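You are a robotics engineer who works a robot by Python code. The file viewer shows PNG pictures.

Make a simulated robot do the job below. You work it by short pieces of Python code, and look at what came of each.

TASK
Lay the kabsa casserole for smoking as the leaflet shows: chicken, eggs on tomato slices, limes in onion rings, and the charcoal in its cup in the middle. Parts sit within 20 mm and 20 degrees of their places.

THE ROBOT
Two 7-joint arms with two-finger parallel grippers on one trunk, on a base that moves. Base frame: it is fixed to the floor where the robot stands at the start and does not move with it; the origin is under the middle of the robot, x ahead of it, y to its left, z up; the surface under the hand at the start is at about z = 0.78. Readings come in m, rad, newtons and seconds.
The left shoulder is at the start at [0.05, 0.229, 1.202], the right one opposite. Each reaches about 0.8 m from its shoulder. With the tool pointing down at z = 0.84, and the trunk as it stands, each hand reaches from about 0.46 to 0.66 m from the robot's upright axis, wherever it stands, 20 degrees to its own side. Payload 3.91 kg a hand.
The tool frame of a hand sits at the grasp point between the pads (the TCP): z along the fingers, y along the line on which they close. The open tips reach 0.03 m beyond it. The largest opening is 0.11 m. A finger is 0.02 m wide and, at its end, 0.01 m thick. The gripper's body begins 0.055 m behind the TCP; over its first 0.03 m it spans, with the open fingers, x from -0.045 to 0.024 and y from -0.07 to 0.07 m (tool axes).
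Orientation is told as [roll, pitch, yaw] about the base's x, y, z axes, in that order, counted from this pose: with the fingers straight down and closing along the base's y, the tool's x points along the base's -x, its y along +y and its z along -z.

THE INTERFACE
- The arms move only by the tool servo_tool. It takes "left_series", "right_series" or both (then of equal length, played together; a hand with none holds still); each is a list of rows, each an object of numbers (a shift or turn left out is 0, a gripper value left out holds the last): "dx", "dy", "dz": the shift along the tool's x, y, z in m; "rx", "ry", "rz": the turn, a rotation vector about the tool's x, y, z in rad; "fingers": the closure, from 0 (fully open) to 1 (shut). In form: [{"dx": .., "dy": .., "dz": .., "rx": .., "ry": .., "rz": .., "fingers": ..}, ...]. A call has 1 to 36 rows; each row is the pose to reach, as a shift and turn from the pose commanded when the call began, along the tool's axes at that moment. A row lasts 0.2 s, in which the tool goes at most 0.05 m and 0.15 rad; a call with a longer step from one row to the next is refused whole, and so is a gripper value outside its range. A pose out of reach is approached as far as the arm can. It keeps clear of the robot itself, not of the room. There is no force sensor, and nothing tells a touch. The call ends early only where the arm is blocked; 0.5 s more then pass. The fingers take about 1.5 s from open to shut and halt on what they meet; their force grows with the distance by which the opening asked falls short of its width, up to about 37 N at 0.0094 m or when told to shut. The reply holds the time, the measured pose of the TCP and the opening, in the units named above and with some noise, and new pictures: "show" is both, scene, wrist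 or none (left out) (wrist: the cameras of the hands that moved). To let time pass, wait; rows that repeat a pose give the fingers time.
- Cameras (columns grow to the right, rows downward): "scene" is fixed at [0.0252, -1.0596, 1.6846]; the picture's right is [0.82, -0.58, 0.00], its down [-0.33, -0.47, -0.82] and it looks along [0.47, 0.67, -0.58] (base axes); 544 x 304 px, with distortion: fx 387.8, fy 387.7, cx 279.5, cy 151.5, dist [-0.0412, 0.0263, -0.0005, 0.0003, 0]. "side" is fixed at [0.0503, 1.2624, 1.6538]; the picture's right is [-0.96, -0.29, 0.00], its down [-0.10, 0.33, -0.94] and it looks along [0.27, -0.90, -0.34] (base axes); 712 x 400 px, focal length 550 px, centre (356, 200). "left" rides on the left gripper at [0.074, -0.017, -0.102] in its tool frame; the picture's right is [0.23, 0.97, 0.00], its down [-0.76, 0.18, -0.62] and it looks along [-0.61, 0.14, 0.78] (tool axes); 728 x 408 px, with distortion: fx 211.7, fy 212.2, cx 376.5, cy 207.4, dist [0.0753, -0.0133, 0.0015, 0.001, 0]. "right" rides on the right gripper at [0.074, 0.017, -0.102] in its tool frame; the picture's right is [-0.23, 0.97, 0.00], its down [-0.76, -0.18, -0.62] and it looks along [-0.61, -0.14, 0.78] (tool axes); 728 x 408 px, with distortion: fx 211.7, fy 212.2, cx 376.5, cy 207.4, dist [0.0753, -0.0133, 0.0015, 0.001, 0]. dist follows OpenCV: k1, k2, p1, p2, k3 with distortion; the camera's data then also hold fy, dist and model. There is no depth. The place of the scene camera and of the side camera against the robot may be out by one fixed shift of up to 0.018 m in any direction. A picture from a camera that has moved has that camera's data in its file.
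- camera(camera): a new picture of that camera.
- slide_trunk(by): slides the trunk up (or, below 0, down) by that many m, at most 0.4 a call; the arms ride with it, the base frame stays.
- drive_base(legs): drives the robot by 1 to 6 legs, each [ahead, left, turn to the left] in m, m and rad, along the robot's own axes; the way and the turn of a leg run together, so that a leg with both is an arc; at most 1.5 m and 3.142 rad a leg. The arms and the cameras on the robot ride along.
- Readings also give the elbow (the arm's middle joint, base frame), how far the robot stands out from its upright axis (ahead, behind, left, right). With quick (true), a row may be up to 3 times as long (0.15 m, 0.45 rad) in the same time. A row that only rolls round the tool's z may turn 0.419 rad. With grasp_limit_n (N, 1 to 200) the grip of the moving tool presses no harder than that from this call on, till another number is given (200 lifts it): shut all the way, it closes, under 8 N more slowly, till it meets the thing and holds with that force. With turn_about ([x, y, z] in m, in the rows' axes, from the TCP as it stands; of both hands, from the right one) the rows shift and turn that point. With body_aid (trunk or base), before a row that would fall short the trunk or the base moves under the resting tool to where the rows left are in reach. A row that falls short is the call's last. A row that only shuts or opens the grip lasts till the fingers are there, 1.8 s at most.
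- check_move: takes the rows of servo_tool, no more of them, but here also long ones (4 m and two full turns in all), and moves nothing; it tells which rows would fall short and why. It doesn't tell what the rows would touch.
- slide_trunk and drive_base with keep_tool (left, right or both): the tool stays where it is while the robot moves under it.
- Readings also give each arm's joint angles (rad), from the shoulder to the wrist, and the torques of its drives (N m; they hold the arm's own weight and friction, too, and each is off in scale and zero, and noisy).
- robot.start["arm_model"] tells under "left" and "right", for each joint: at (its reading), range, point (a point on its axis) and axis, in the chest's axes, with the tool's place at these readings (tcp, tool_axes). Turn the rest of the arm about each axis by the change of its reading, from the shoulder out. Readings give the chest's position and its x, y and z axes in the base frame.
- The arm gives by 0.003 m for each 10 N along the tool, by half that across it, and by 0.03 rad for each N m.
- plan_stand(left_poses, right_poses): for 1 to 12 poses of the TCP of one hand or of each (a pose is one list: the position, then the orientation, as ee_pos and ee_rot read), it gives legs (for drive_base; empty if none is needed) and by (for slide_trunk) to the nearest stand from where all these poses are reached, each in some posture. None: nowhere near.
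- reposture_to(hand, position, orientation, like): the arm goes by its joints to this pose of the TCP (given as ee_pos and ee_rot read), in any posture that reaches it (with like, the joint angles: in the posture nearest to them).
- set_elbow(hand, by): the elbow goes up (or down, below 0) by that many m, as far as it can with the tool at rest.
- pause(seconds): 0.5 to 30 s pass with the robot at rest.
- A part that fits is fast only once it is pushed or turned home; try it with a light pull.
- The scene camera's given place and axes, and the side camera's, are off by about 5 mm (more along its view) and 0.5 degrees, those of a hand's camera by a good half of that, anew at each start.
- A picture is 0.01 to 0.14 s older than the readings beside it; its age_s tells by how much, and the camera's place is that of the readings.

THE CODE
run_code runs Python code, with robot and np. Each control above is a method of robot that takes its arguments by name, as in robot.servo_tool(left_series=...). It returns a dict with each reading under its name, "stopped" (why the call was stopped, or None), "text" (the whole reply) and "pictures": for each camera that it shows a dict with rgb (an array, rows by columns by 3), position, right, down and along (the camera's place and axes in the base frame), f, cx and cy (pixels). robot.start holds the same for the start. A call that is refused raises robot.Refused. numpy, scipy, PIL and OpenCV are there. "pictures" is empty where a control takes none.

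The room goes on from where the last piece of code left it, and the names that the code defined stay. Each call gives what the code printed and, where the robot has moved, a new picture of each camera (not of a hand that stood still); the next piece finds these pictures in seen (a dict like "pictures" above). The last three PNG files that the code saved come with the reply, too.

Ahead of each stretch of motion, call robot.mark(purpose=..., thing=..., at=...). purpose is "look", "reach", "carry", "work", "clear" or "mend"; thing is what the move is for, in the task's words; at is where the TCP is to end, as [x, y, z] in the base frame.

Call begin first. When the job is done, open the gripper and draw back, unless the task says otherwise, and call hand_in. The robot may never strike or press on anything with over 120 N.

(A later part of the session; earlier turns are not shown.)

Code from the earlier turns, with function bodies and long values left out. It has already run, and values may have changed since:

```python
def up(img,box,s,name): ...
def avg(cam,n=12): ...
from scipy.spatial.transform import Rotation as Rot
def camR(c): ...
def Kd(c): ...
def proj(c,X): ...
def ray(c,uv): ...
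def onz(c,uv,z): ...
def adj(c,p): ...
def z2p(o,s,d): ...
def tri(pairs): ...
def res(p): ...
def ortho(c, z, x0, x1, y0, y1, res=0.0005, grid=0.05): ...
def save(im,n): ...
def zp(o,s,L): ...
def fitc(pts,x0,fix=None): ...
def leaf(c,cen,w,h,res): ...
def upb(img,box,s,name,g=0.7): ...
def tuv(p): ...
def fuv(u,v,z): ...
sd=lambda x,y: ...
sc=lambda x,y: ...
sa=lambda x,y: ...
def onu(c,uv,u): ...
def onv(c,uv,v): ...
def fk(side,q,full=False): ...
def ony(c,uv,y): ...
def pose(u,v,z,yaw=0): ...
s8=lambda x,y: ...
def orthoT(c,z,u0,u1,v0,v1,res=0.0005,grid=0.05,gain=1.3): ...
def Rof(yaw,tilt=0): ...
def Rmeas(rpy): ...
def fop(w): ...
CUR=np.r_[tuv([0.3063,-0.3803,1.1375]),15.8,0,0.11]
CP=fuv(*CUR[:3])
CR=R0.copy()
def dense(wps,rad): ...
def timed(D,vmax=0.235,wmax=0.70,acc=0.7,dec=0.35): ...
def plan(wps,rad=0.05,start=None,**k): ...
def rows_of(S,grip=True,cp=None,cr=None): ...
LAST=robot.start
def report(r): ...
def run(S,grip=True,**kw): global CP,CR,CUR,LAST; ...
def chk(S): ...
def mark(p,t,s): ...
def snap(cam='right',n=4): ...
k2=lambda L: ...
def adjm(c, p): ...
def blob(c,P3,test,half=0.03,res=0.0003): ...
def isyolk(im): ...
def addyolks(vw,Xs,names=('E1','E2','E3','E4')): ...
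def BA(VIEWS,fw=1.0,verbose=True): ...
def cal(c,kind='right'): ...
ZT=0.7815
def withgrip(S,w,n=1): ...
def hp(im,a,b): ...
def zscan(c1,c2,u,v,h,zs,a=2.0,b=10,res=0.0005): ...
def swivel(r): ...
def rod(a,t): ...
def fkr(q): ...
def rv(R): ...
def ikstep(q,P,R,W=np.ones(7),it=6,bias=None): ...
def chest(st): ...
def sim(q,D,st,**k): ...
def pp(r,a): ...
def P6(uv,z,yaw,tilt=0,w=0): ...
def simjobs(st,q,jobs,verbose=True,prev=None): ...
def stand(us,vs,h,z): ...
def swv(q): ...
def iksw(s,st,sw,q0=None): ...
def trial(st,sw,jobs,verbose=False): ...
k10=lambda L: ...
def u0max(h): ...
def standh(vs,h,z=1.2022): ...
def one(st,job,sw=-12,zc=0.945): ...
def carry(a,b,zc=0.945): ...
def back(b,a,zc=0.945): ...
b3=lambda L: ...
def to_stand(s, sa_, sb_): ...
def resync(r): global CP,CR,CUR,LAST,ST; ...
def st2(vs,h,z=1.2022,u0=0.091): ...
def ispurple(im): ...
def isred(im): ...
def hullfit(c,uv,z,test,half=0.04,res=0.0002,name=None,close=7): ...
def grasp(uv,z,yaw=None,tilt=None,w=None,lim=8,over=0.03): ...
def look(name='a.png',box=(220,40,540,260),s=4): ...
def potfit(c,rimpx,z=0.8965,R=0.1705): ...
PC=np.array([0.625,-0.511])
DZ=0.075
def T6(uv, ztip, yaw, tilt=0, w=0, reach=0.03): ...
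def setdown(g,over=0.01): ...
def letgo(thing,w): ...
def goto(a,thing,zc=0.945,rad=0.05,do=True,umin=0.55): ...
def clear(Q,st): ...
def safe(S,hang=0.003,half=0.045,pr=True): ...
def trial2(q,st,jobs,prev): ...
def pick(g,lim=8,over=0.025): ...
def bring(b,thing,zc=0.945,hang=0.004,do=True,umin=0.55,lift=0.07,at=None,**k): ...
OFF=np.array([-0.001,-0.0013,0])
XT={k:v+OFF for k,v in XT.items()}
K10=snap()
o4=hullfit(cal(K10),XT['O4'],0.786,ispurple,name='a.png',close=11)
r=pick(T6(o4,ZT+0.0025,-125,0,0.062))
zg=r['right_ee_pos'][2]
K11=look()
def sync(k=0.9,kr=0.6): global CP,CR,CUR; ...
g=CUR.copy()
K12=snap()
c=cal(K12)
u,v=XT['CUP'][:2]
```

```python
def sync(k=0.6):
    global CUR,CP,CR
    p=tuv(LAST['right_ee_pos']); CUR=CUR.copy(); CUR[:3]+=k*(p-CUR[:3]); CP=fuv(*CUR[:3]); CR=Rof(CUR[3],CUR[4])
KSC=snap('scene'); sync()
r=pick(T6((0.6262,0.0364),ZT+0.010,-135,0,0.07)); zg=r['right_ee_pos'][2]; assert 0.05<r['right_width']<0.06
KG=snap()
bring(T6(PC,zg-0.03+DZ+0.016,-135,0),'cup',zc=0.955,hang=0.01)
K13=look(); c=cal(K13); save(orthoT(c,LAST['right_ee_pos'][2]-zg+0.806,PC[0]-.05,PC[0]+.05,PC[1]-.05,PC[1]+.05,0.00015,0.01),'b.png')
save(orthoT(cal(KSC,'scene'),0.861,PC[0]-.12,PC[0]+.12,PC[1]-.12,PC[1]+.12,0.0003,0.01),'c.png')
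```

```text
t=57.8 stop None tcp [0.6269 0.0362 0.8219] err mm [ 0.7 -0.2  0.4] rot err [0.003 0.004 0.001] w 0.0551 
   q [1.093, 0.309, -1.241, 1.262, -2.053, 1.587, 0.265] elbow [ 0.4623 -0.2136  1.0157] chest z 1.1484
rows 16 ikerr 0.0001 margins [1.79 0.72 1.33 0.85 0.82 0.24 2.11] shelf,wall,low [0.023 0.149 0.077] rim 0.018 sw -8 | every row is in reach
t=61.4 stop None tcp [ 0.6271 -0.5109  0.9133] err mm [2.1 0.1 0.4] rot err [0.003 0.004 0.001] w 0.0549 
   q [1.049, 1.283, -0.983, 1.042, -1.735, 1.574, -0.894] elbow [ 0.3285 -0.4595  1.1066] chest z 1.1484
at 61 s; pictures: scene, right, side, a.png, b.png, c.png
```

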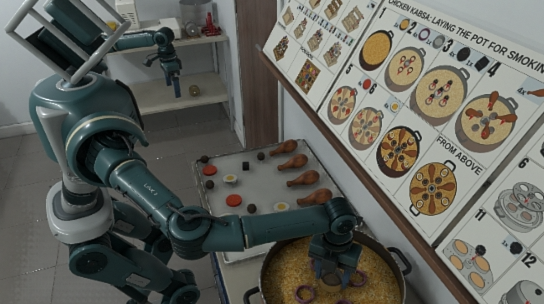

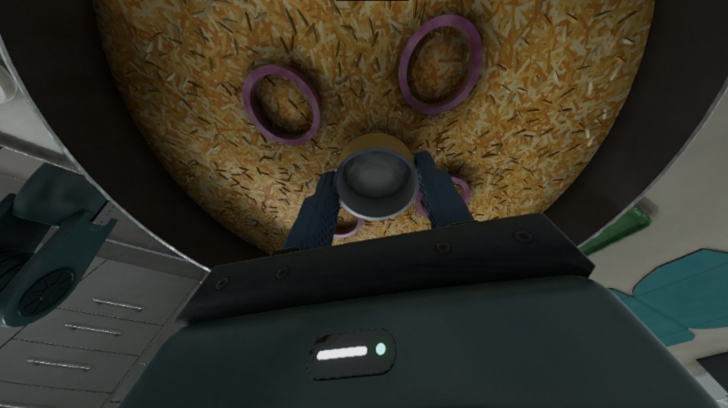

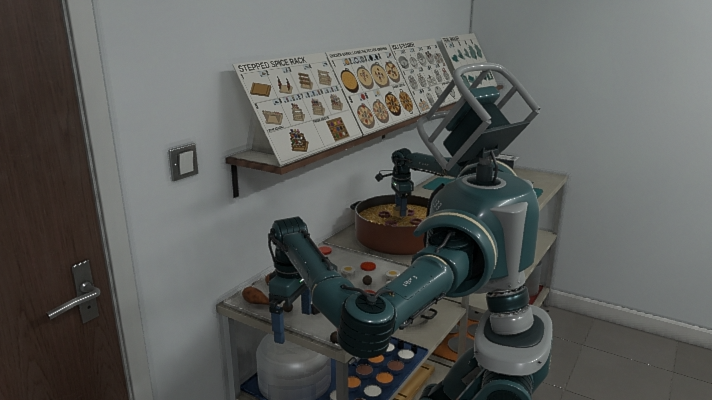

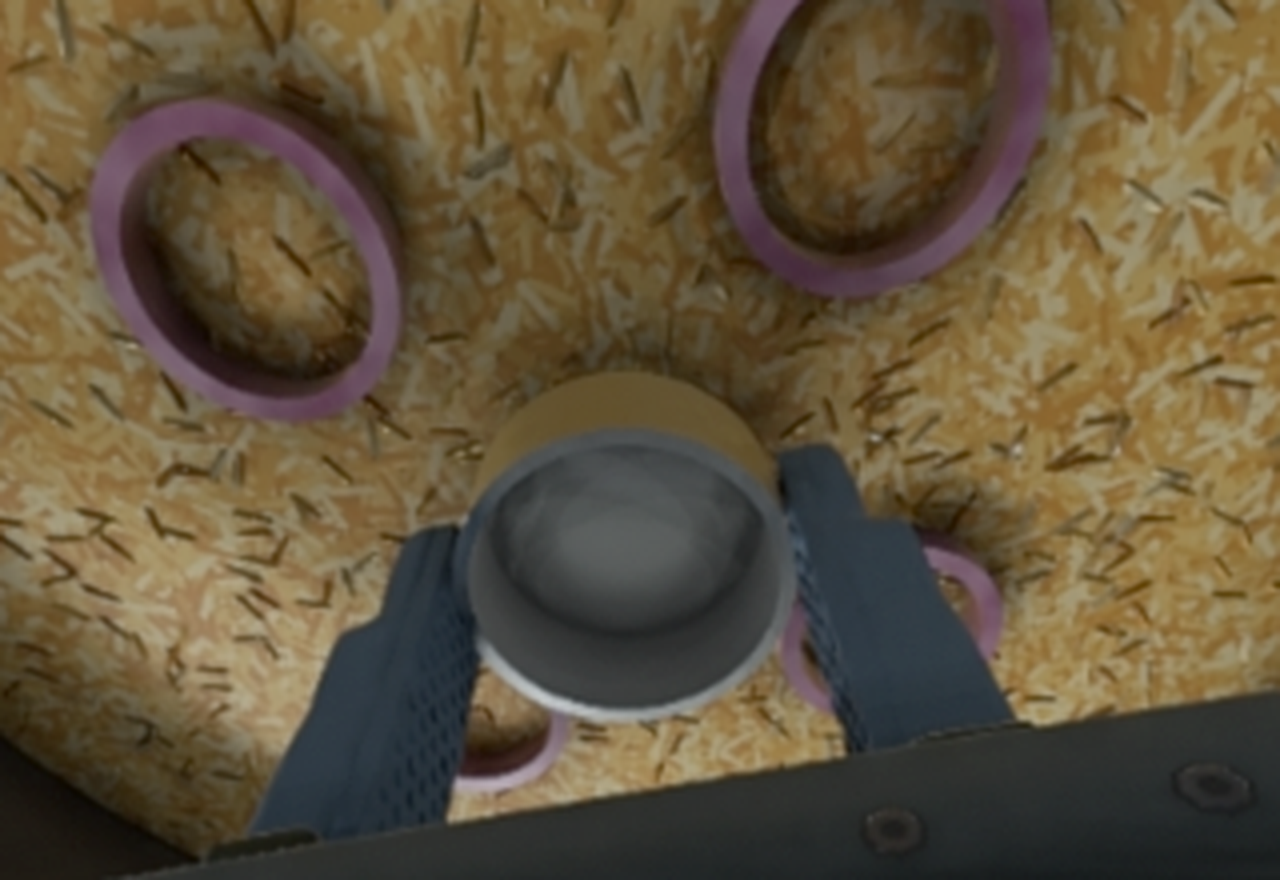

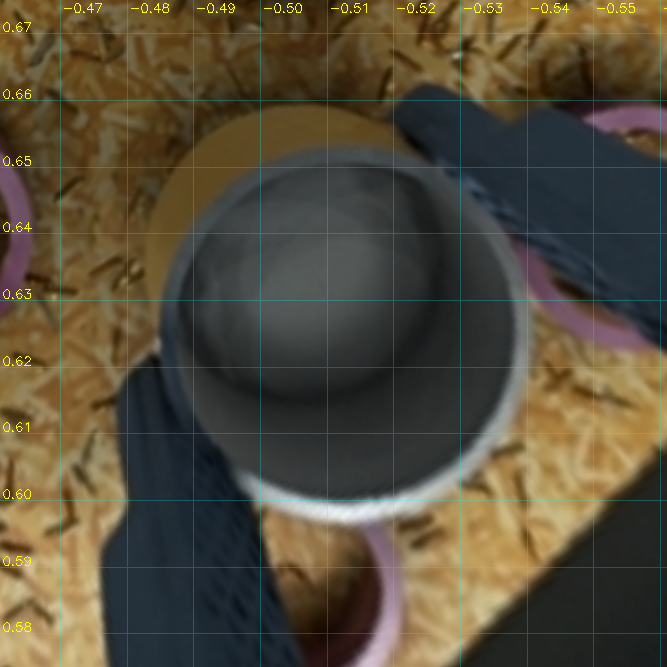

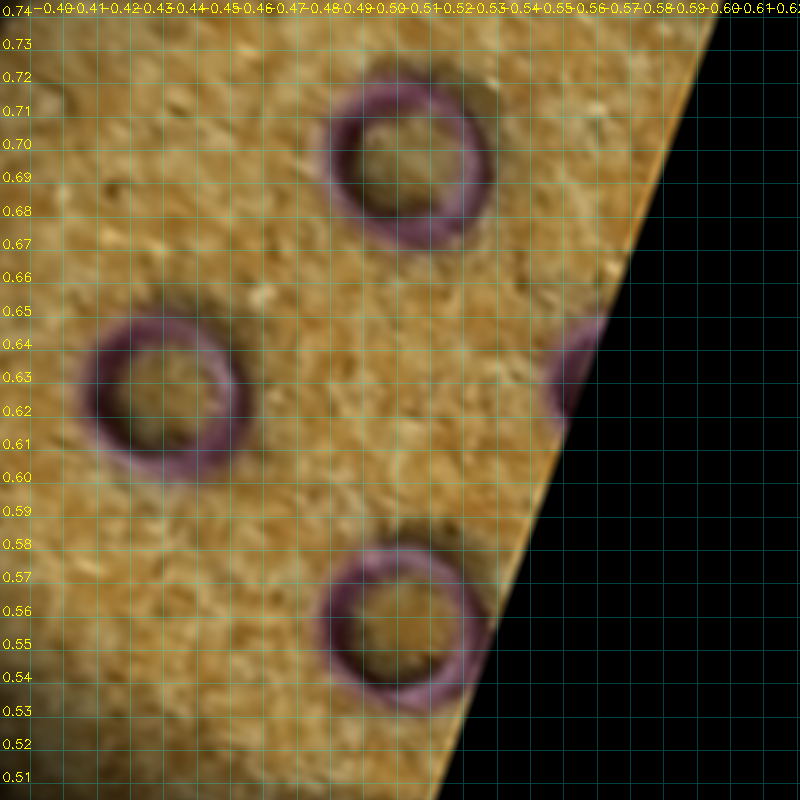

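```python
RING={}
c=cal(K13); vis=[]
for a in (0,90):
    RING[a]=hullfit(c,pp(.069,a),0.8612,ispurple,close=15); vis.append(hullfit.vis)
sync(); g=CUR.copy(); g[:2]=PC+[0.0003,0.0005]; g[2]=zg+DZ+0.0003
setdown(g); letgo('cup',0.068)
def isdark(im):
    f=im.astype(float); g=f.mean(2); bg=np.percentile(g,75); return (g<0.62*bg)&(f[...,0]>1.12*f[...,2])|(g<0.36*bg)
goto(T6(XT['L1'],ZT+0.055,-135,0,0.048),'lime')
K14=snap(); l1=hullfit(cal(K14),XT['L1'],0.7962,isdark,half=0.03,res=0.00015,close=11); vis.append(hullfit.vis); print(XT['L1']); save(np.hstack([v[:400,:400] for v in vis]),'a.png')
```

```text
fit [ 0.6961 -0.5135] axes mm [47.5 47.9] ang -31.2
  fit [ 0.6248 -0.4399] axes mm [47.3 47.9] ang -27.1
t=62.5 stop None tcp [ 0.6258 -0.5108  0.8973] err mm [ 0.5 -0.3  0.1] rot err [0.003 0.004 0.001] w 0.0549 
   q [1.016, 1.279, -0.99, 1.038, -1.724, 1.536, -0.892] elbow [ 0.3311 -0.4582  1.1018] chest z 1.1484
t=63.0 stop None tcp [ 0.6259 -0.5108  0.8972] err mm [ 0.6 -0.3  0. ] rot err [0.003 0.004 0.001] w 0.0683 
   q [1.016, 1.279, -0.99, 1.038, -1.724, 1.536, -0.892] elbow [ 0.3311 -0.4582  1.1018] chest z 1.1484
rows 13 ikerr 0.0001 margins [1.89 1.19 1.43 0.5  0.94 0.31 2.11] shelf,wall,low [0.036 0.15  0.078] rim 0.018 sw -15 | every row is in reach
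t=66.5 stop None tcp [ 0.5326 -0.1219  0.8672] err mm [-0.1  0.4  0.7] rot err [ 0.     0.006 -0.   ] w 0.0531 
   q [0.967, 0.911, -1.138, 1.984, -1.92, 1.656, 0.372] elbow [ 0.3953 -0.3894  1.0388] chest z 1.1485
  fit [ 0.5347 -0.1215] axes mm [30.8 34.5] ang 24.6
[ 0.5327 -0.1223  0.7966]
at 67 s; pictures: scene, right, side, a.png
```

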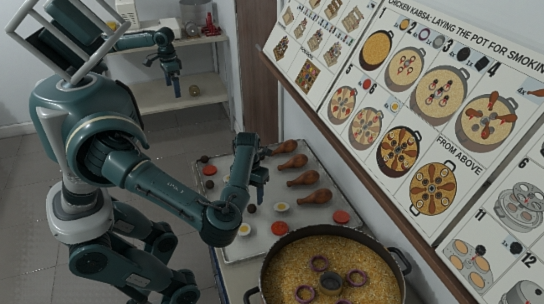

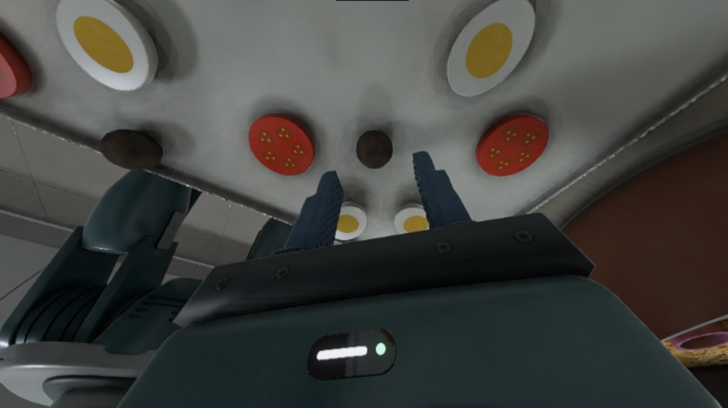

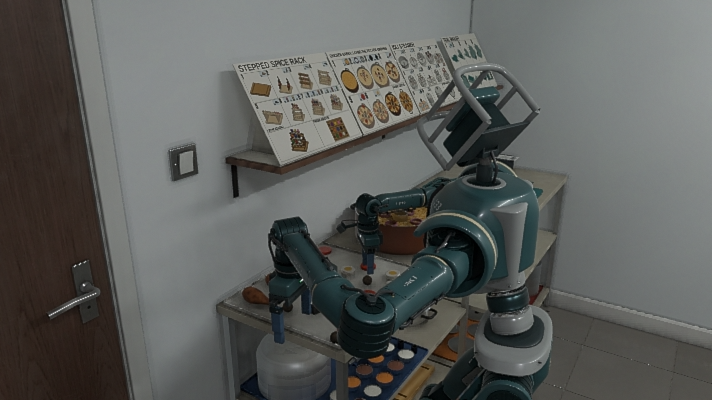

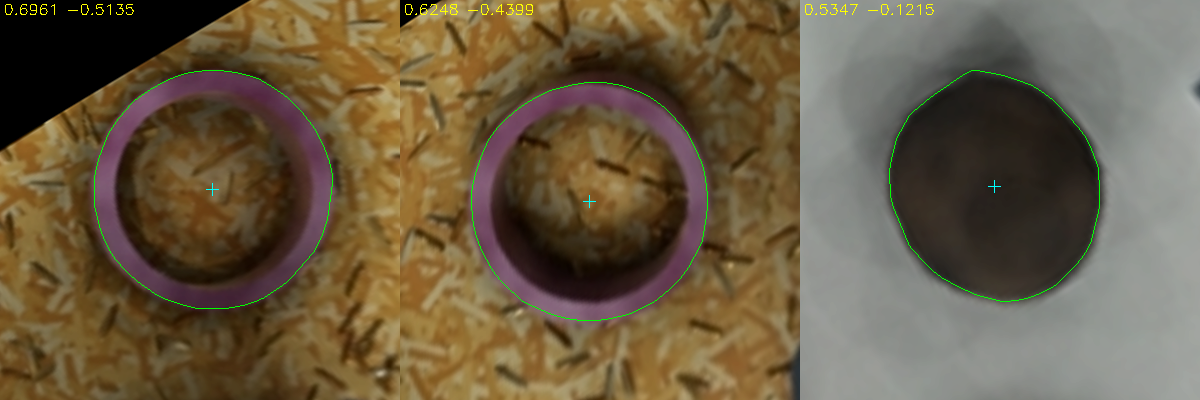

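```python
sync()
r=pick(T6(l1-[0.0007,0.0003],ZT+0.0085,-135,0,0.048)); zg=r['right_ee_pos'][2]; assert 0.024<r['right_width']<0.036
KG=look('c.png')
bring(T6(pp(.069,-90),zg-0.03+DZ+0.03,-135,0),'lime',zc=0.953,hang=0.009)
K15=look(); c=cal(K15); save(orthoT(c,0.866,PC[0]-.05,PC[0]+.05,PC[1]-.12,PC[1]-.02,0.00015,0.01),'b.png')
```

```text
t=69.1 stop None tcp [ 0.5335 -0.1208  0.8191] err mm [-0.5  1.  -0.9] rot err [ 0.     0.006 -0.   ] w 0.0297 
   q [0.892, 0.888, -1.185, 1.922, -2.009, 1.56, 0.347] elbow [ 0.3879 -0.3834  1.0209] chest z 1.1485
rows 15 ikerr 0.0001 margins [1.77 1.15 1.39 0.5  0.86 0.31 1.8 ] shelf,wall,low [0.029 0.151 0.071] rim 0.017 sw -16 | every row is in reach
t=72.6 stop None tcp [ 0.6243 -0.5811  0.9247] err mm [-0.7 -1.1  0.6] rot err [ 0.002  0.007 -0.   ] w 0.0295 
   q [1.169, 1.18, -0.918, 0.642, -1.885, 1.618, -1.201] elbow [ 0.3578 -0.4446  1.1065] chest z 1.1485
at 73 s; pictures: scene, right, side, c.png, a.png, b.png
```

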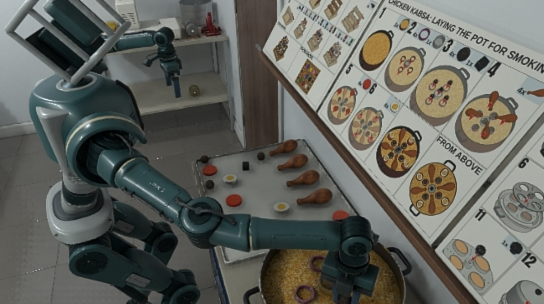

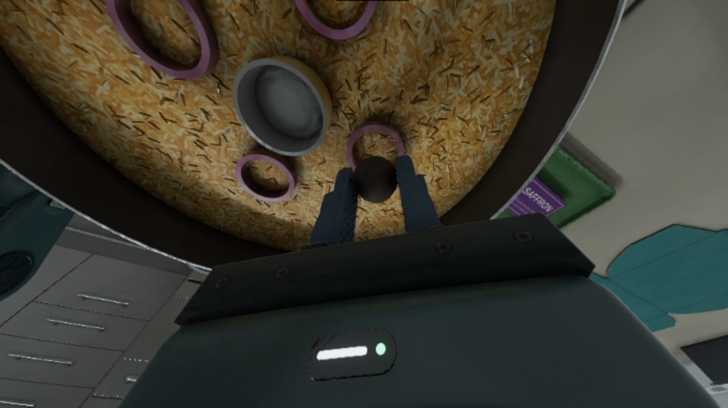

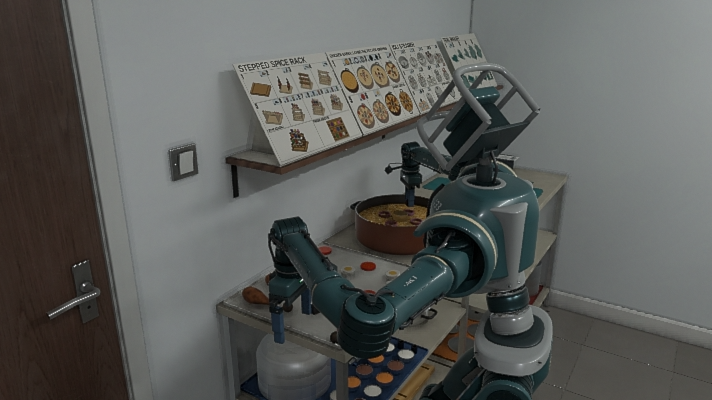

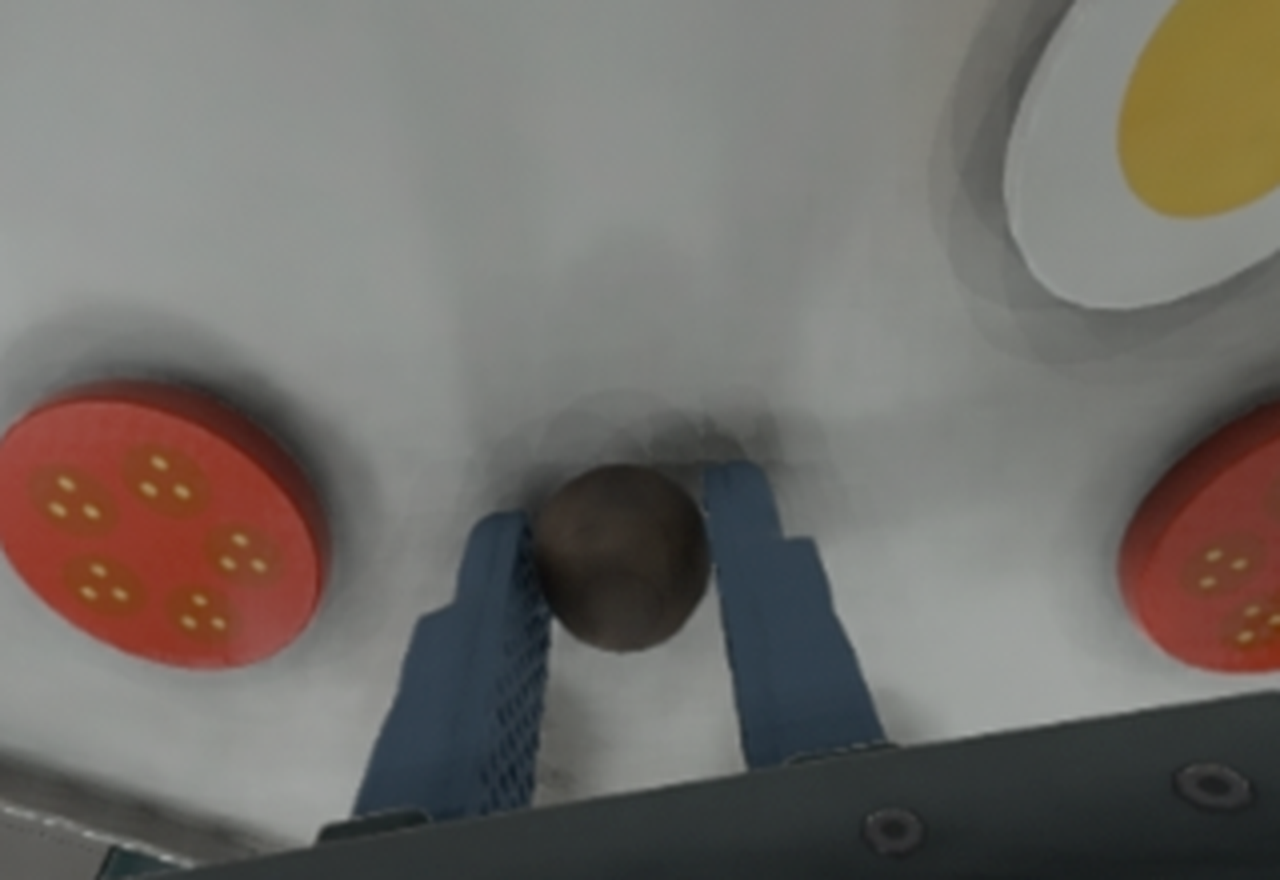

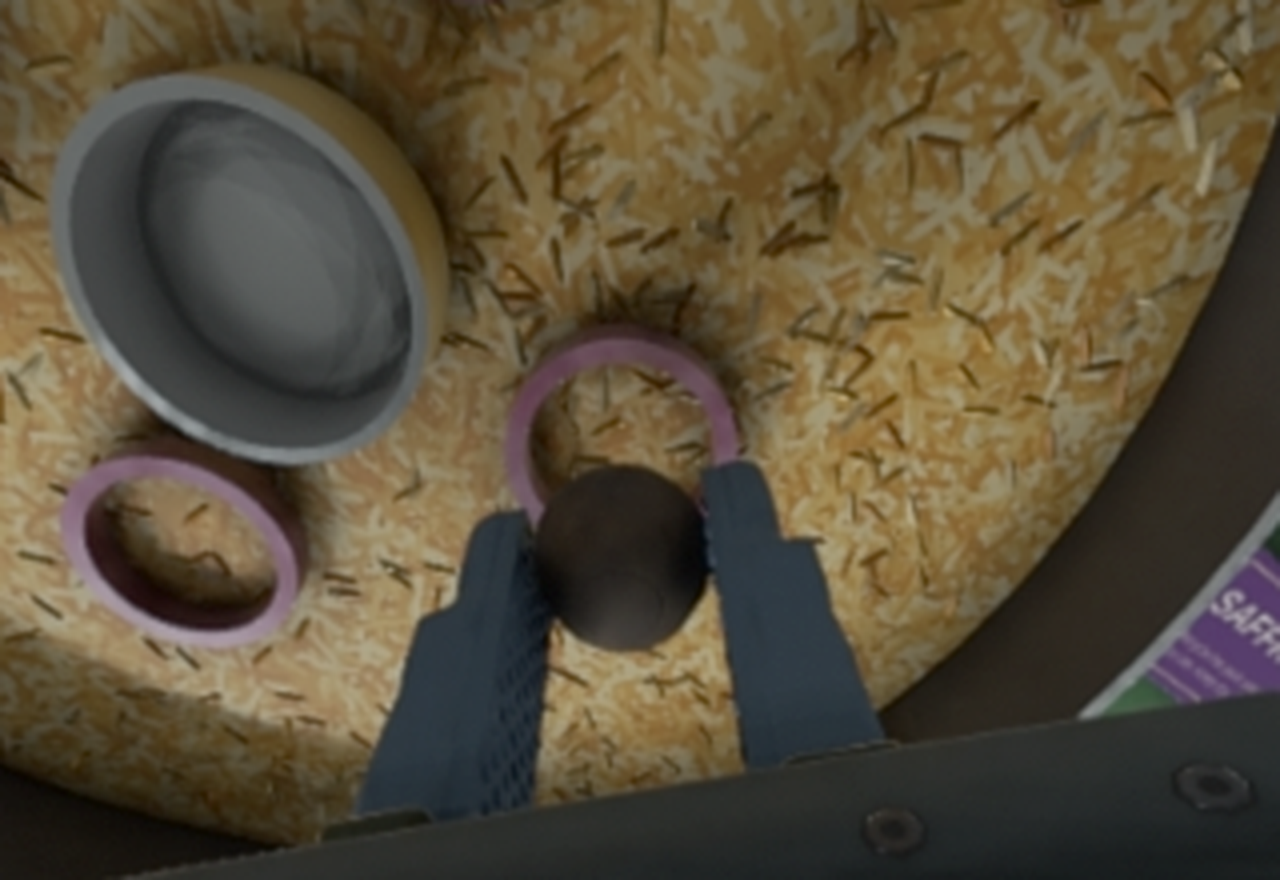

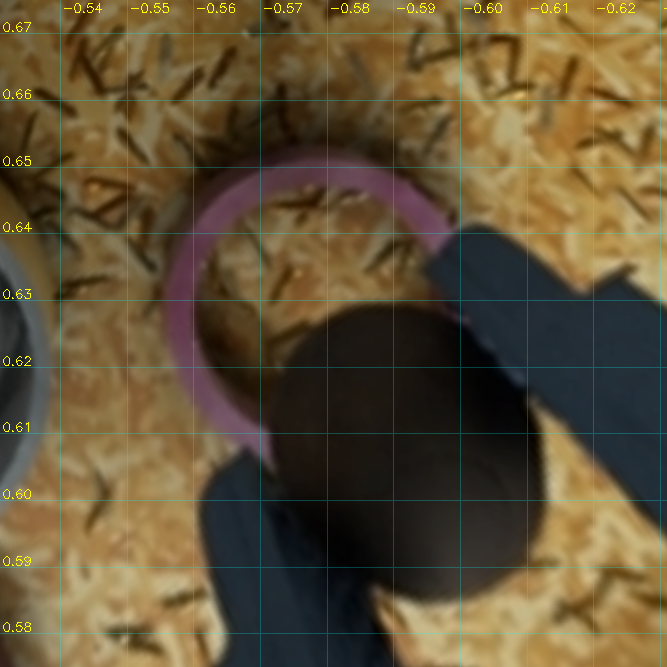

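```python
def inhand(c,px,z): return tuv(onz(c,px,z))[0][:2]-tuv(LAST['right_ee_pos'])[:2]
off=inhand(c,zp((220,40),4,(623,557)),LAST['right_ee_pos'][2]-zg+0.7962); print('lime in hand',off)
RING[180]=hullfit(c,pp(.069,180),0.8612,ispurple,close=15)
RING[-90]=np.array([0.6278,-0.5793])
sync(); g=CUR.copy(); g[:2]=RING[-90]-off; g[2]=0.8972
setdown(g,0.015); letgo('lime',0.041); KP=look('b.png')
goto(T6(XT['L3'],ZT+0.055,-160,12,0.048),'lime')
K16=snap(); l3=hullfit(cal(K16),XT['L3'],0.7962,isdark,half=0.03,res=0.00015,close=11,name='a.png'); print(XT['L3'])
```

```text
lime in hand [0.003  0.0008]
  fit [ 0.5569 -0.5105] axes mm [43.5 47.3] ang -73.4
t=73.8 stop None tcp [ 0.6234 -0.5801  0.8968] err mm [-1.4  0.1 -0.4] rot err [ 0.001  0.004 -0.   ] w 0.0295 
   q [1.105, 1.169, -0.916, 0.63, -1.854, 1.557, -1.203] elbow [ 0.3592 -0.4367  1.0957] chest z 1.1486
t=74.4 stop None tcp [ 0.6233 -0.5798  0.8968] err mm [-1.5  0.4 -0.4] rot err [ 0.     0.004 -0.   ] w 0.0415 
   q [1.101, 1.171, -0.916, 0.634, -1.852, 1.557, -1.201] elbow [ 0.3572 -0.4407  1.0997] chest z 1.1485
rows 19 ikerr 0.0001 margins [1.8  0.47 1.37 0.6  0.61 0.31 1.8 ] shelf,wall,low [0.033 0.145 0.079] rim 0.018 sw -30 | every row is in reach
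t=78.6 stop None tcp [0.6402 0.1408 0.8657] err mm [ 0.2 -0.3 -0.1] rot err [-0.003  0.     0.002] w 0.0484 
   q [1.176, 0.072, -1.244, 1.148, -2.204, 1.518, 0.813] elbow [ 0.4692 -0.1384  1.0332] chest z 1.1475
  fit [0.6449 0.1432] axes mm [31.  32.8] ang -9.3
[0.6459 0.1432 0.7959]
at 79 s; pictures: scene, right, side, b.png, a.png
```

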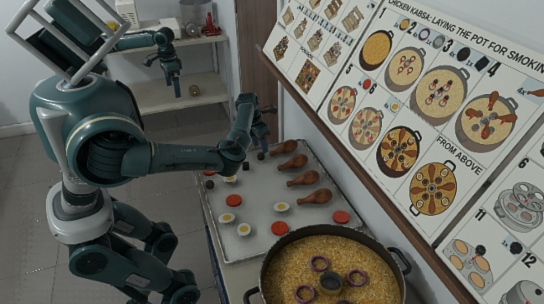

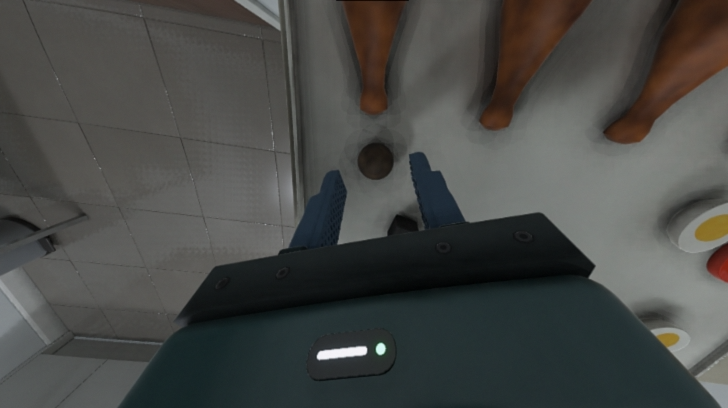

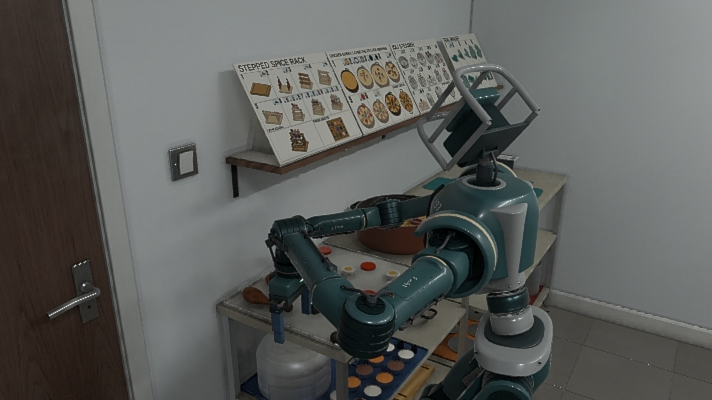

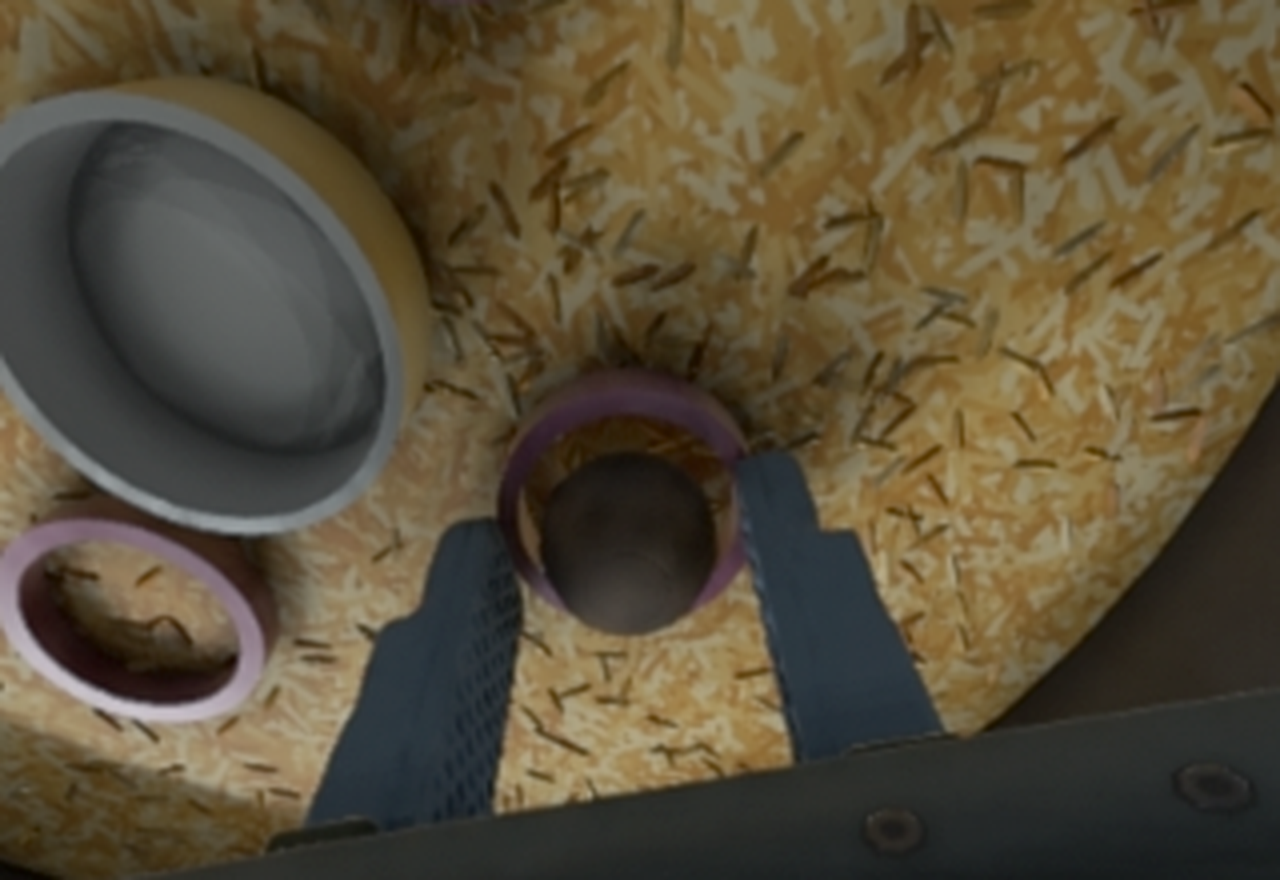

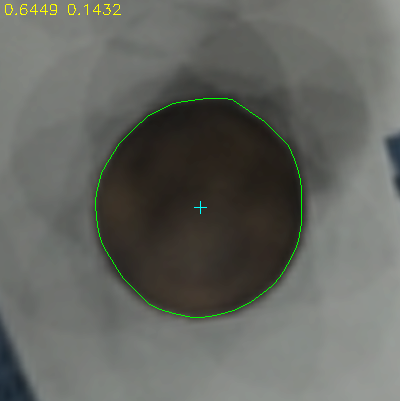

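```python
sync()
r=pick(T6(l3,0.7962,-160,12,0.048,reach=0.0245)); zg=r['right_ee_pos'][2]; assert 0.024<r['right_width']<0.036
KG=snap()
bring(T6(RING[0]-[0.0005,-0.001],0.7962+DZ+0.028,-190,12,reach=0.0245),'lime',zc=0.953,hang=0.009)
K17=look(); c=cal(K17); save(orthoT(c,0.866,PC[0]+.02,PC[0]+.12,PC[1]-.05,PC[1]+.05,0.00015,0.01),'b.png')
```

```text
t=81.2 stop None tcp [0.6403 0.1428 0.82  ] err mm [ 0.2  1.4 -0.2] rot err [-0.001  0.     0.   ] w 0.0293 
   q [1.119, 0.051, -1.283, 1.075, -2.239, 1.422, 0.796] elbow [ 0.4592 -0.1329  1.0164] chest z 1.1475
rows 18 ikerr 0.0001 margins [1.78 0.47 1.29 0.85 0.63 0.36 2.14] shelf,wall,low [0.022 0.102 0.089] rim 0.017 sw -16 | every row is in reach
t=85.2 stop None tcp [ 0.6899 -0.5095  0.9227] err mm [-0.7  2.1 -0.5] rot err [ 0.001 -0.001  0.001] w 0.0293 
   q [1.072, 1.168, -0.876, 0.922, -1.866, 1.424, 0.031] elbow [ 0.357  -0.4378  1.093 ] chest z 1.1475
at 85 s; pictures: scene, right, side, a.png, b.png
```

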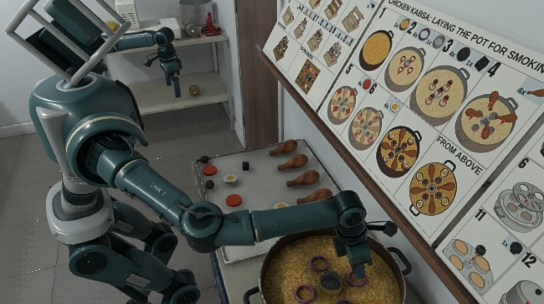

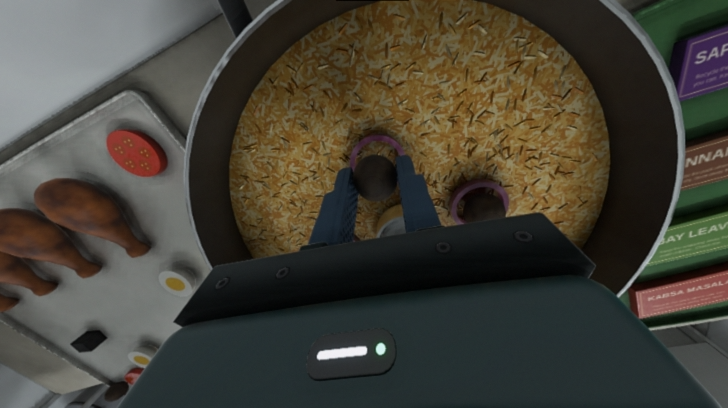

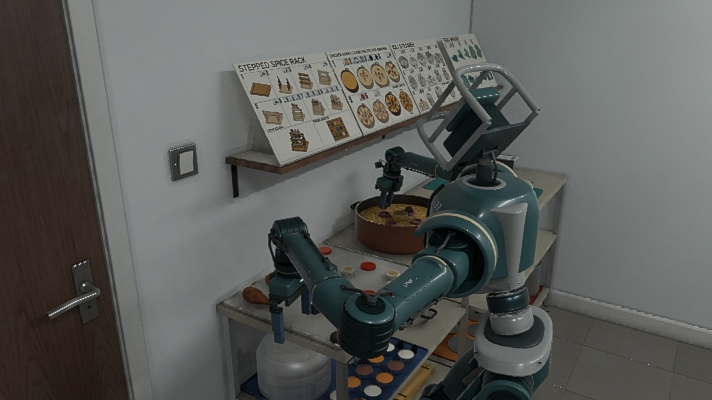

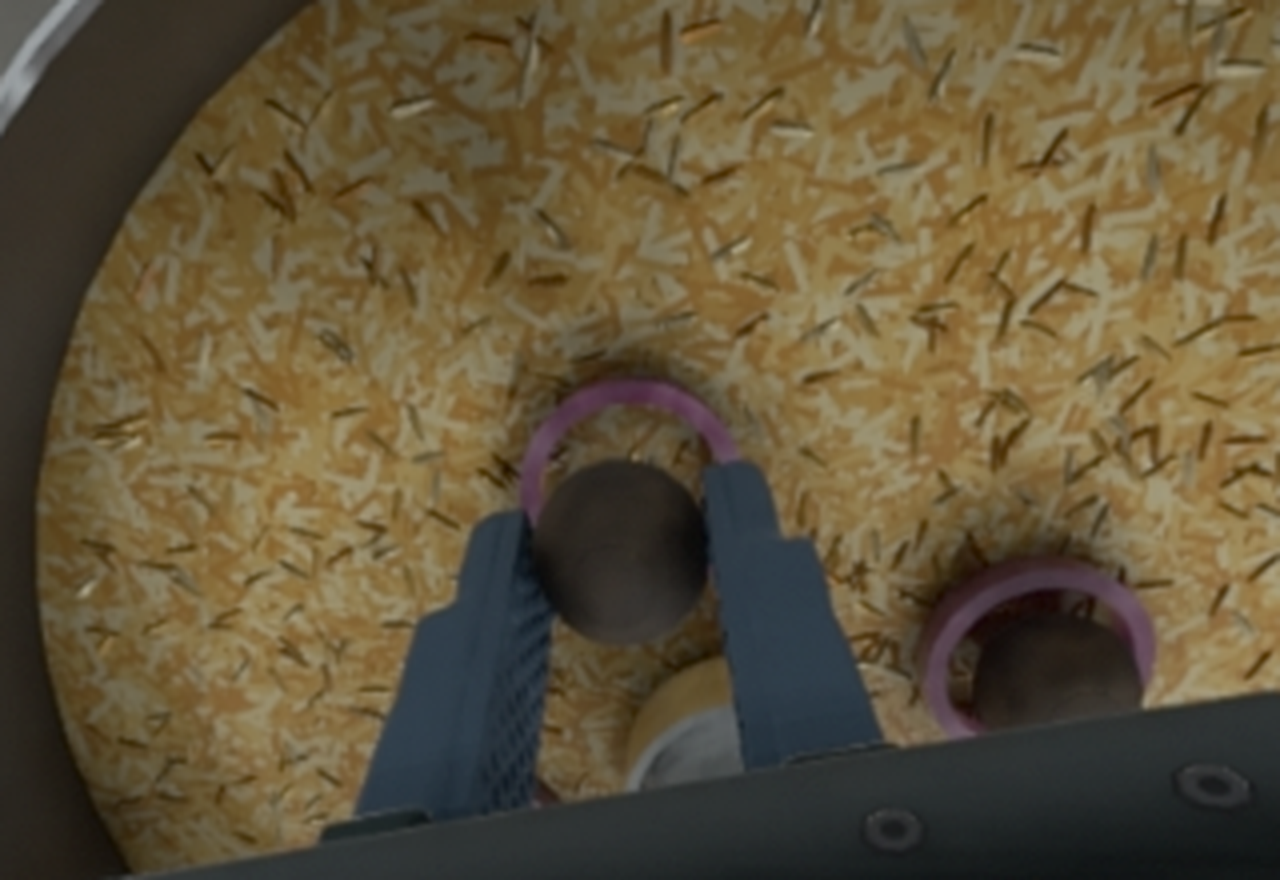

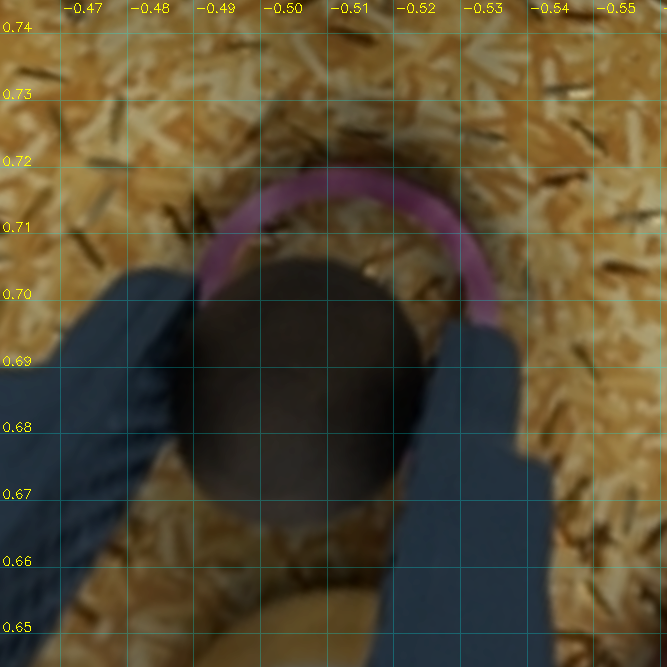

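```python
off=inhand(c,zp((220,40),4,(621,552)),LAST['right_ee_pos'][2]-zg+0.7962); print('lime in hand',off)
sync(); g=CUR.copy(); g[:2]=np.array([0.6962,-0.5128])-off; g[2]=zg+DZ+0.003
setdown(g,0.015); letgo('lime',0.041); KP=look('b.png')
goto(T6(XT['L4'],ZT+0.055,-92,0,0.043),'lime')
K18=snap(); c=cal(K18); l4=hullfit(c,XT['L4'],0.7962,isdark,half=0.03,res=0.00015,close=11,name='a.png'); print(XT['L4'])
save(orthoT(c,0.79,0.385,0.50,0.11,0.235,0.00015,0.01),'c.png')
```

```text
lime in hand [ 0.0068 -0.0024]
t=86.2 stop None tcp [ 0.6882 -0.5084  0.9005] err mm [-1.2  2.   2.5] rot err [-0.001 -0.002  0.001] w 0.0293 
   q [1.019, 1.166, -0.881, 0.922, -1.848, 1.368, 0.035] elbow [ 0.3555 -0.4403  1.087 ] chest z 1.1475
t=86.8 stop None tcp [ 0.6881 -0.5092  0.8987] err mm [-1.3  1.2  0.7] rot err [-0.001 -0.002 -0.001] w 0.0405 
   q [1.021, 1.162, -0.881, 0.916, -1.85, 1.37, 0.033] elbow [ 0.3577 -0.4418  1.0872] chest z 1.1475
rows 20 ikerr 0.0001 margins [1.81 0.35 1.16 0.48 0.84 0.2  2.61] shelf,wall,low [0.031 0.103 0.081] rim 0.018 sw -25 | every row is in reach
t=91.2 stop None tcp [0.4375 0.1946 0.8655] err mm [ 0.4 -1.8 -1. ] rot err [-0.003 -0.002  0.002] w 0.0429 
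   q [1.213, -0.044, -1.491, 1.531, -1.936, 1.648, 0.183] elbow [ 0.4644 -0.0995  1.0373] chest z 1.147
  fit [0.4382 0.1983] axes mm [30.8 37.2] ang 69.4
[0.437  0.1964 0.7961]
at 91 s; pictures: scene, right, side, b.png, a.png, c.png
```

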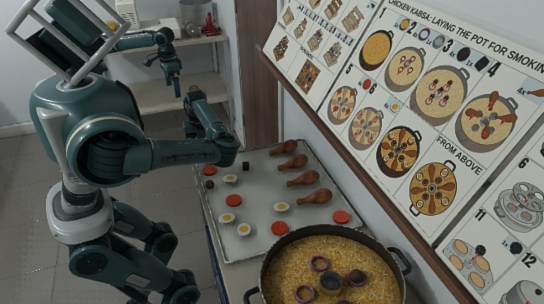

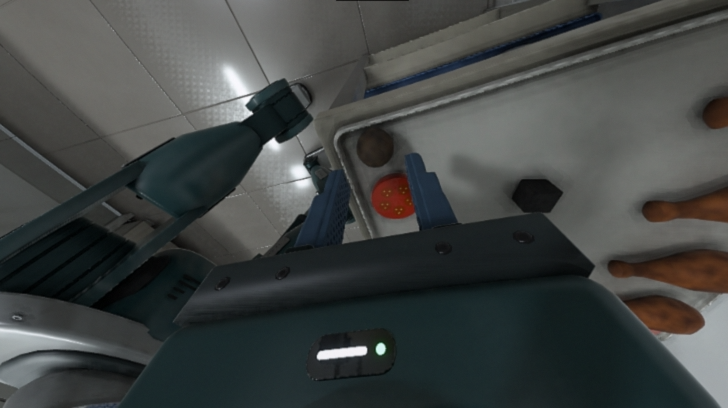

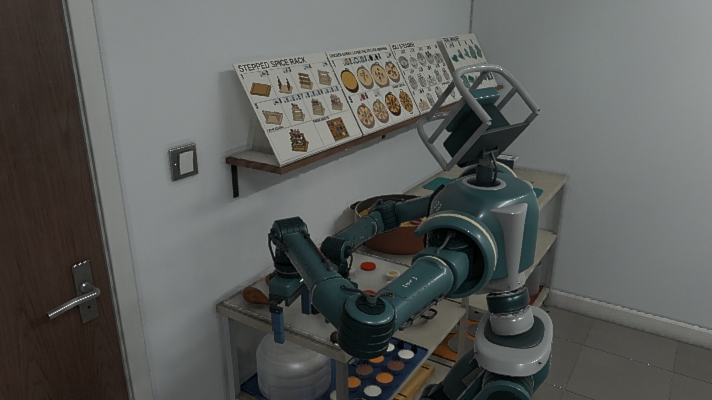

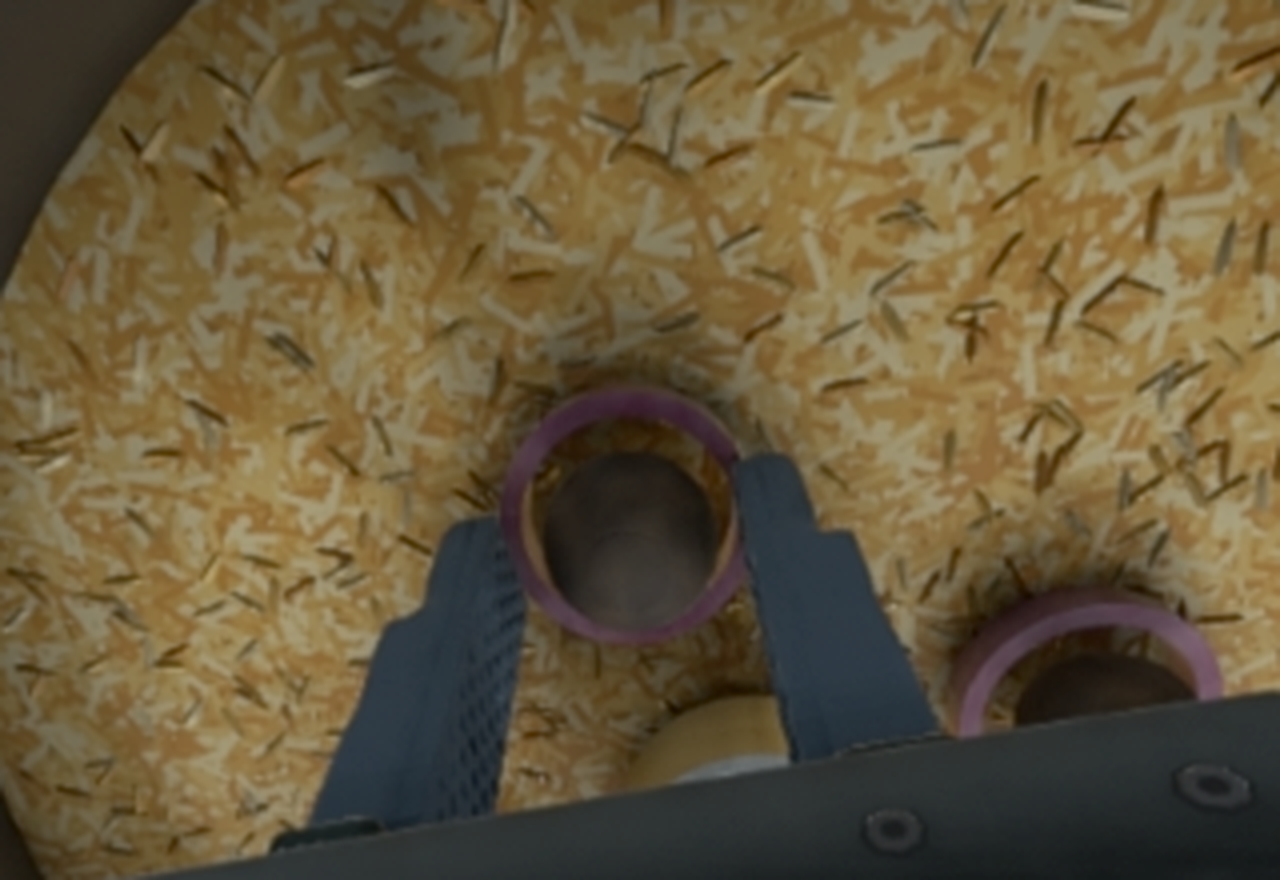

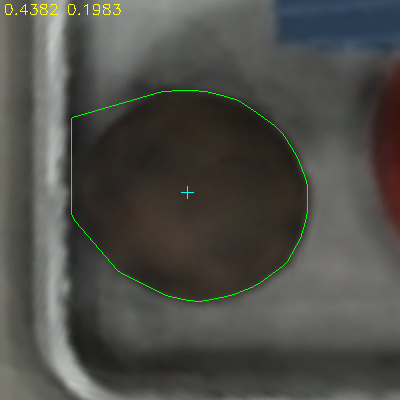

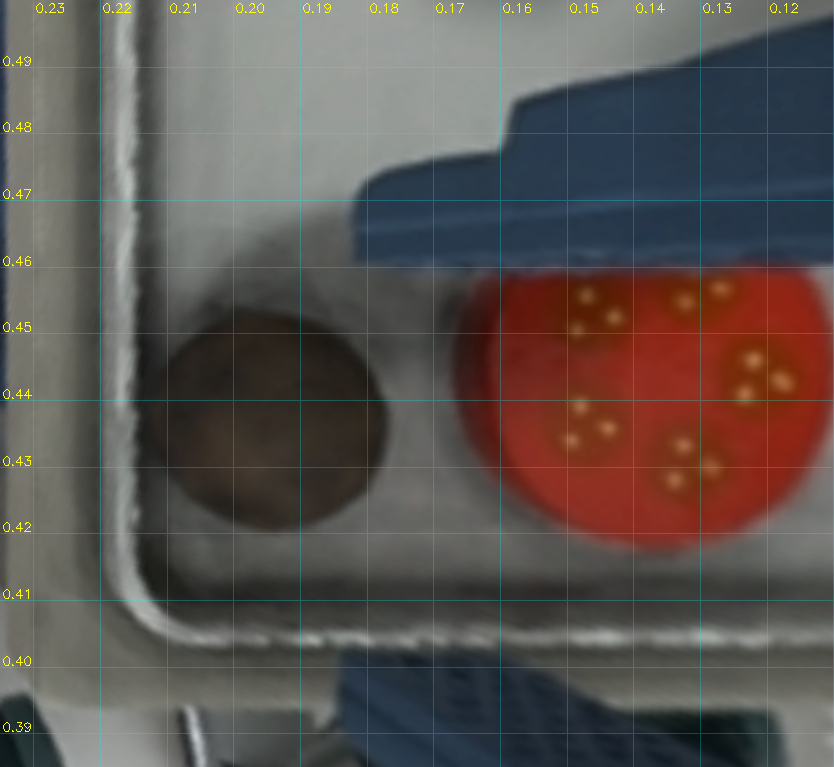

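```python
sync()
r=pick(T6((0.4388,0.1972),ZT+0.0103,-92,0,0.043)); zg=r['right_ee_pos'][2]; assert 0.024<r['right_width']<0.036
KG=look('c.png')
bring(T6((0.556,-0.511),zg-0.03+DZ+0.028,-135,0),'lime',zc=0.953,hang=0.011,umin=0.57)
K19=look(); c=cal(K19); save(orthoT(c,0.866,PC[0]-.12,PC[0]-.02,PC[1]-.05,PC[1]+.05,0.00015,0.01),'b.png')
```

```text
t=93.4 stop None tcp [0.4381 0.1967 0.8224] err mm [-0.7 -0.5  0.6] rot err [ 0.001 -0.001  0.002] w 0.0296 
   q [1.154, -0.054, -1.552, 1.459, -1.99, 1.564, 0.15] elbow [ 0.4576 -0.1017  1.0258] chest z 1.1469
rows 20 ikerr 0.0001 margins [1.72 0.35 1.02 0.45 0.88 0.28 2.21] shelf,wall,low [0.066 0.218 0.077] rim 0.015 sw 5 | every row is in reach
t=97.8 stop None tcp [ 0.5552 -0.5087  0.9256] err mm [-0.8  2.3  0.2] rot err [0.004 0.002 0.003] w 0.0296 
   q [1.07, 1.58, -1.176, 1.403, -1.548, 1.468, -0.789] elbow [ 0.257  -0.4878  1.1459] chest z 1.147
at 98 s; pictures: scene, right, side, c.png, a.png, b.png
```

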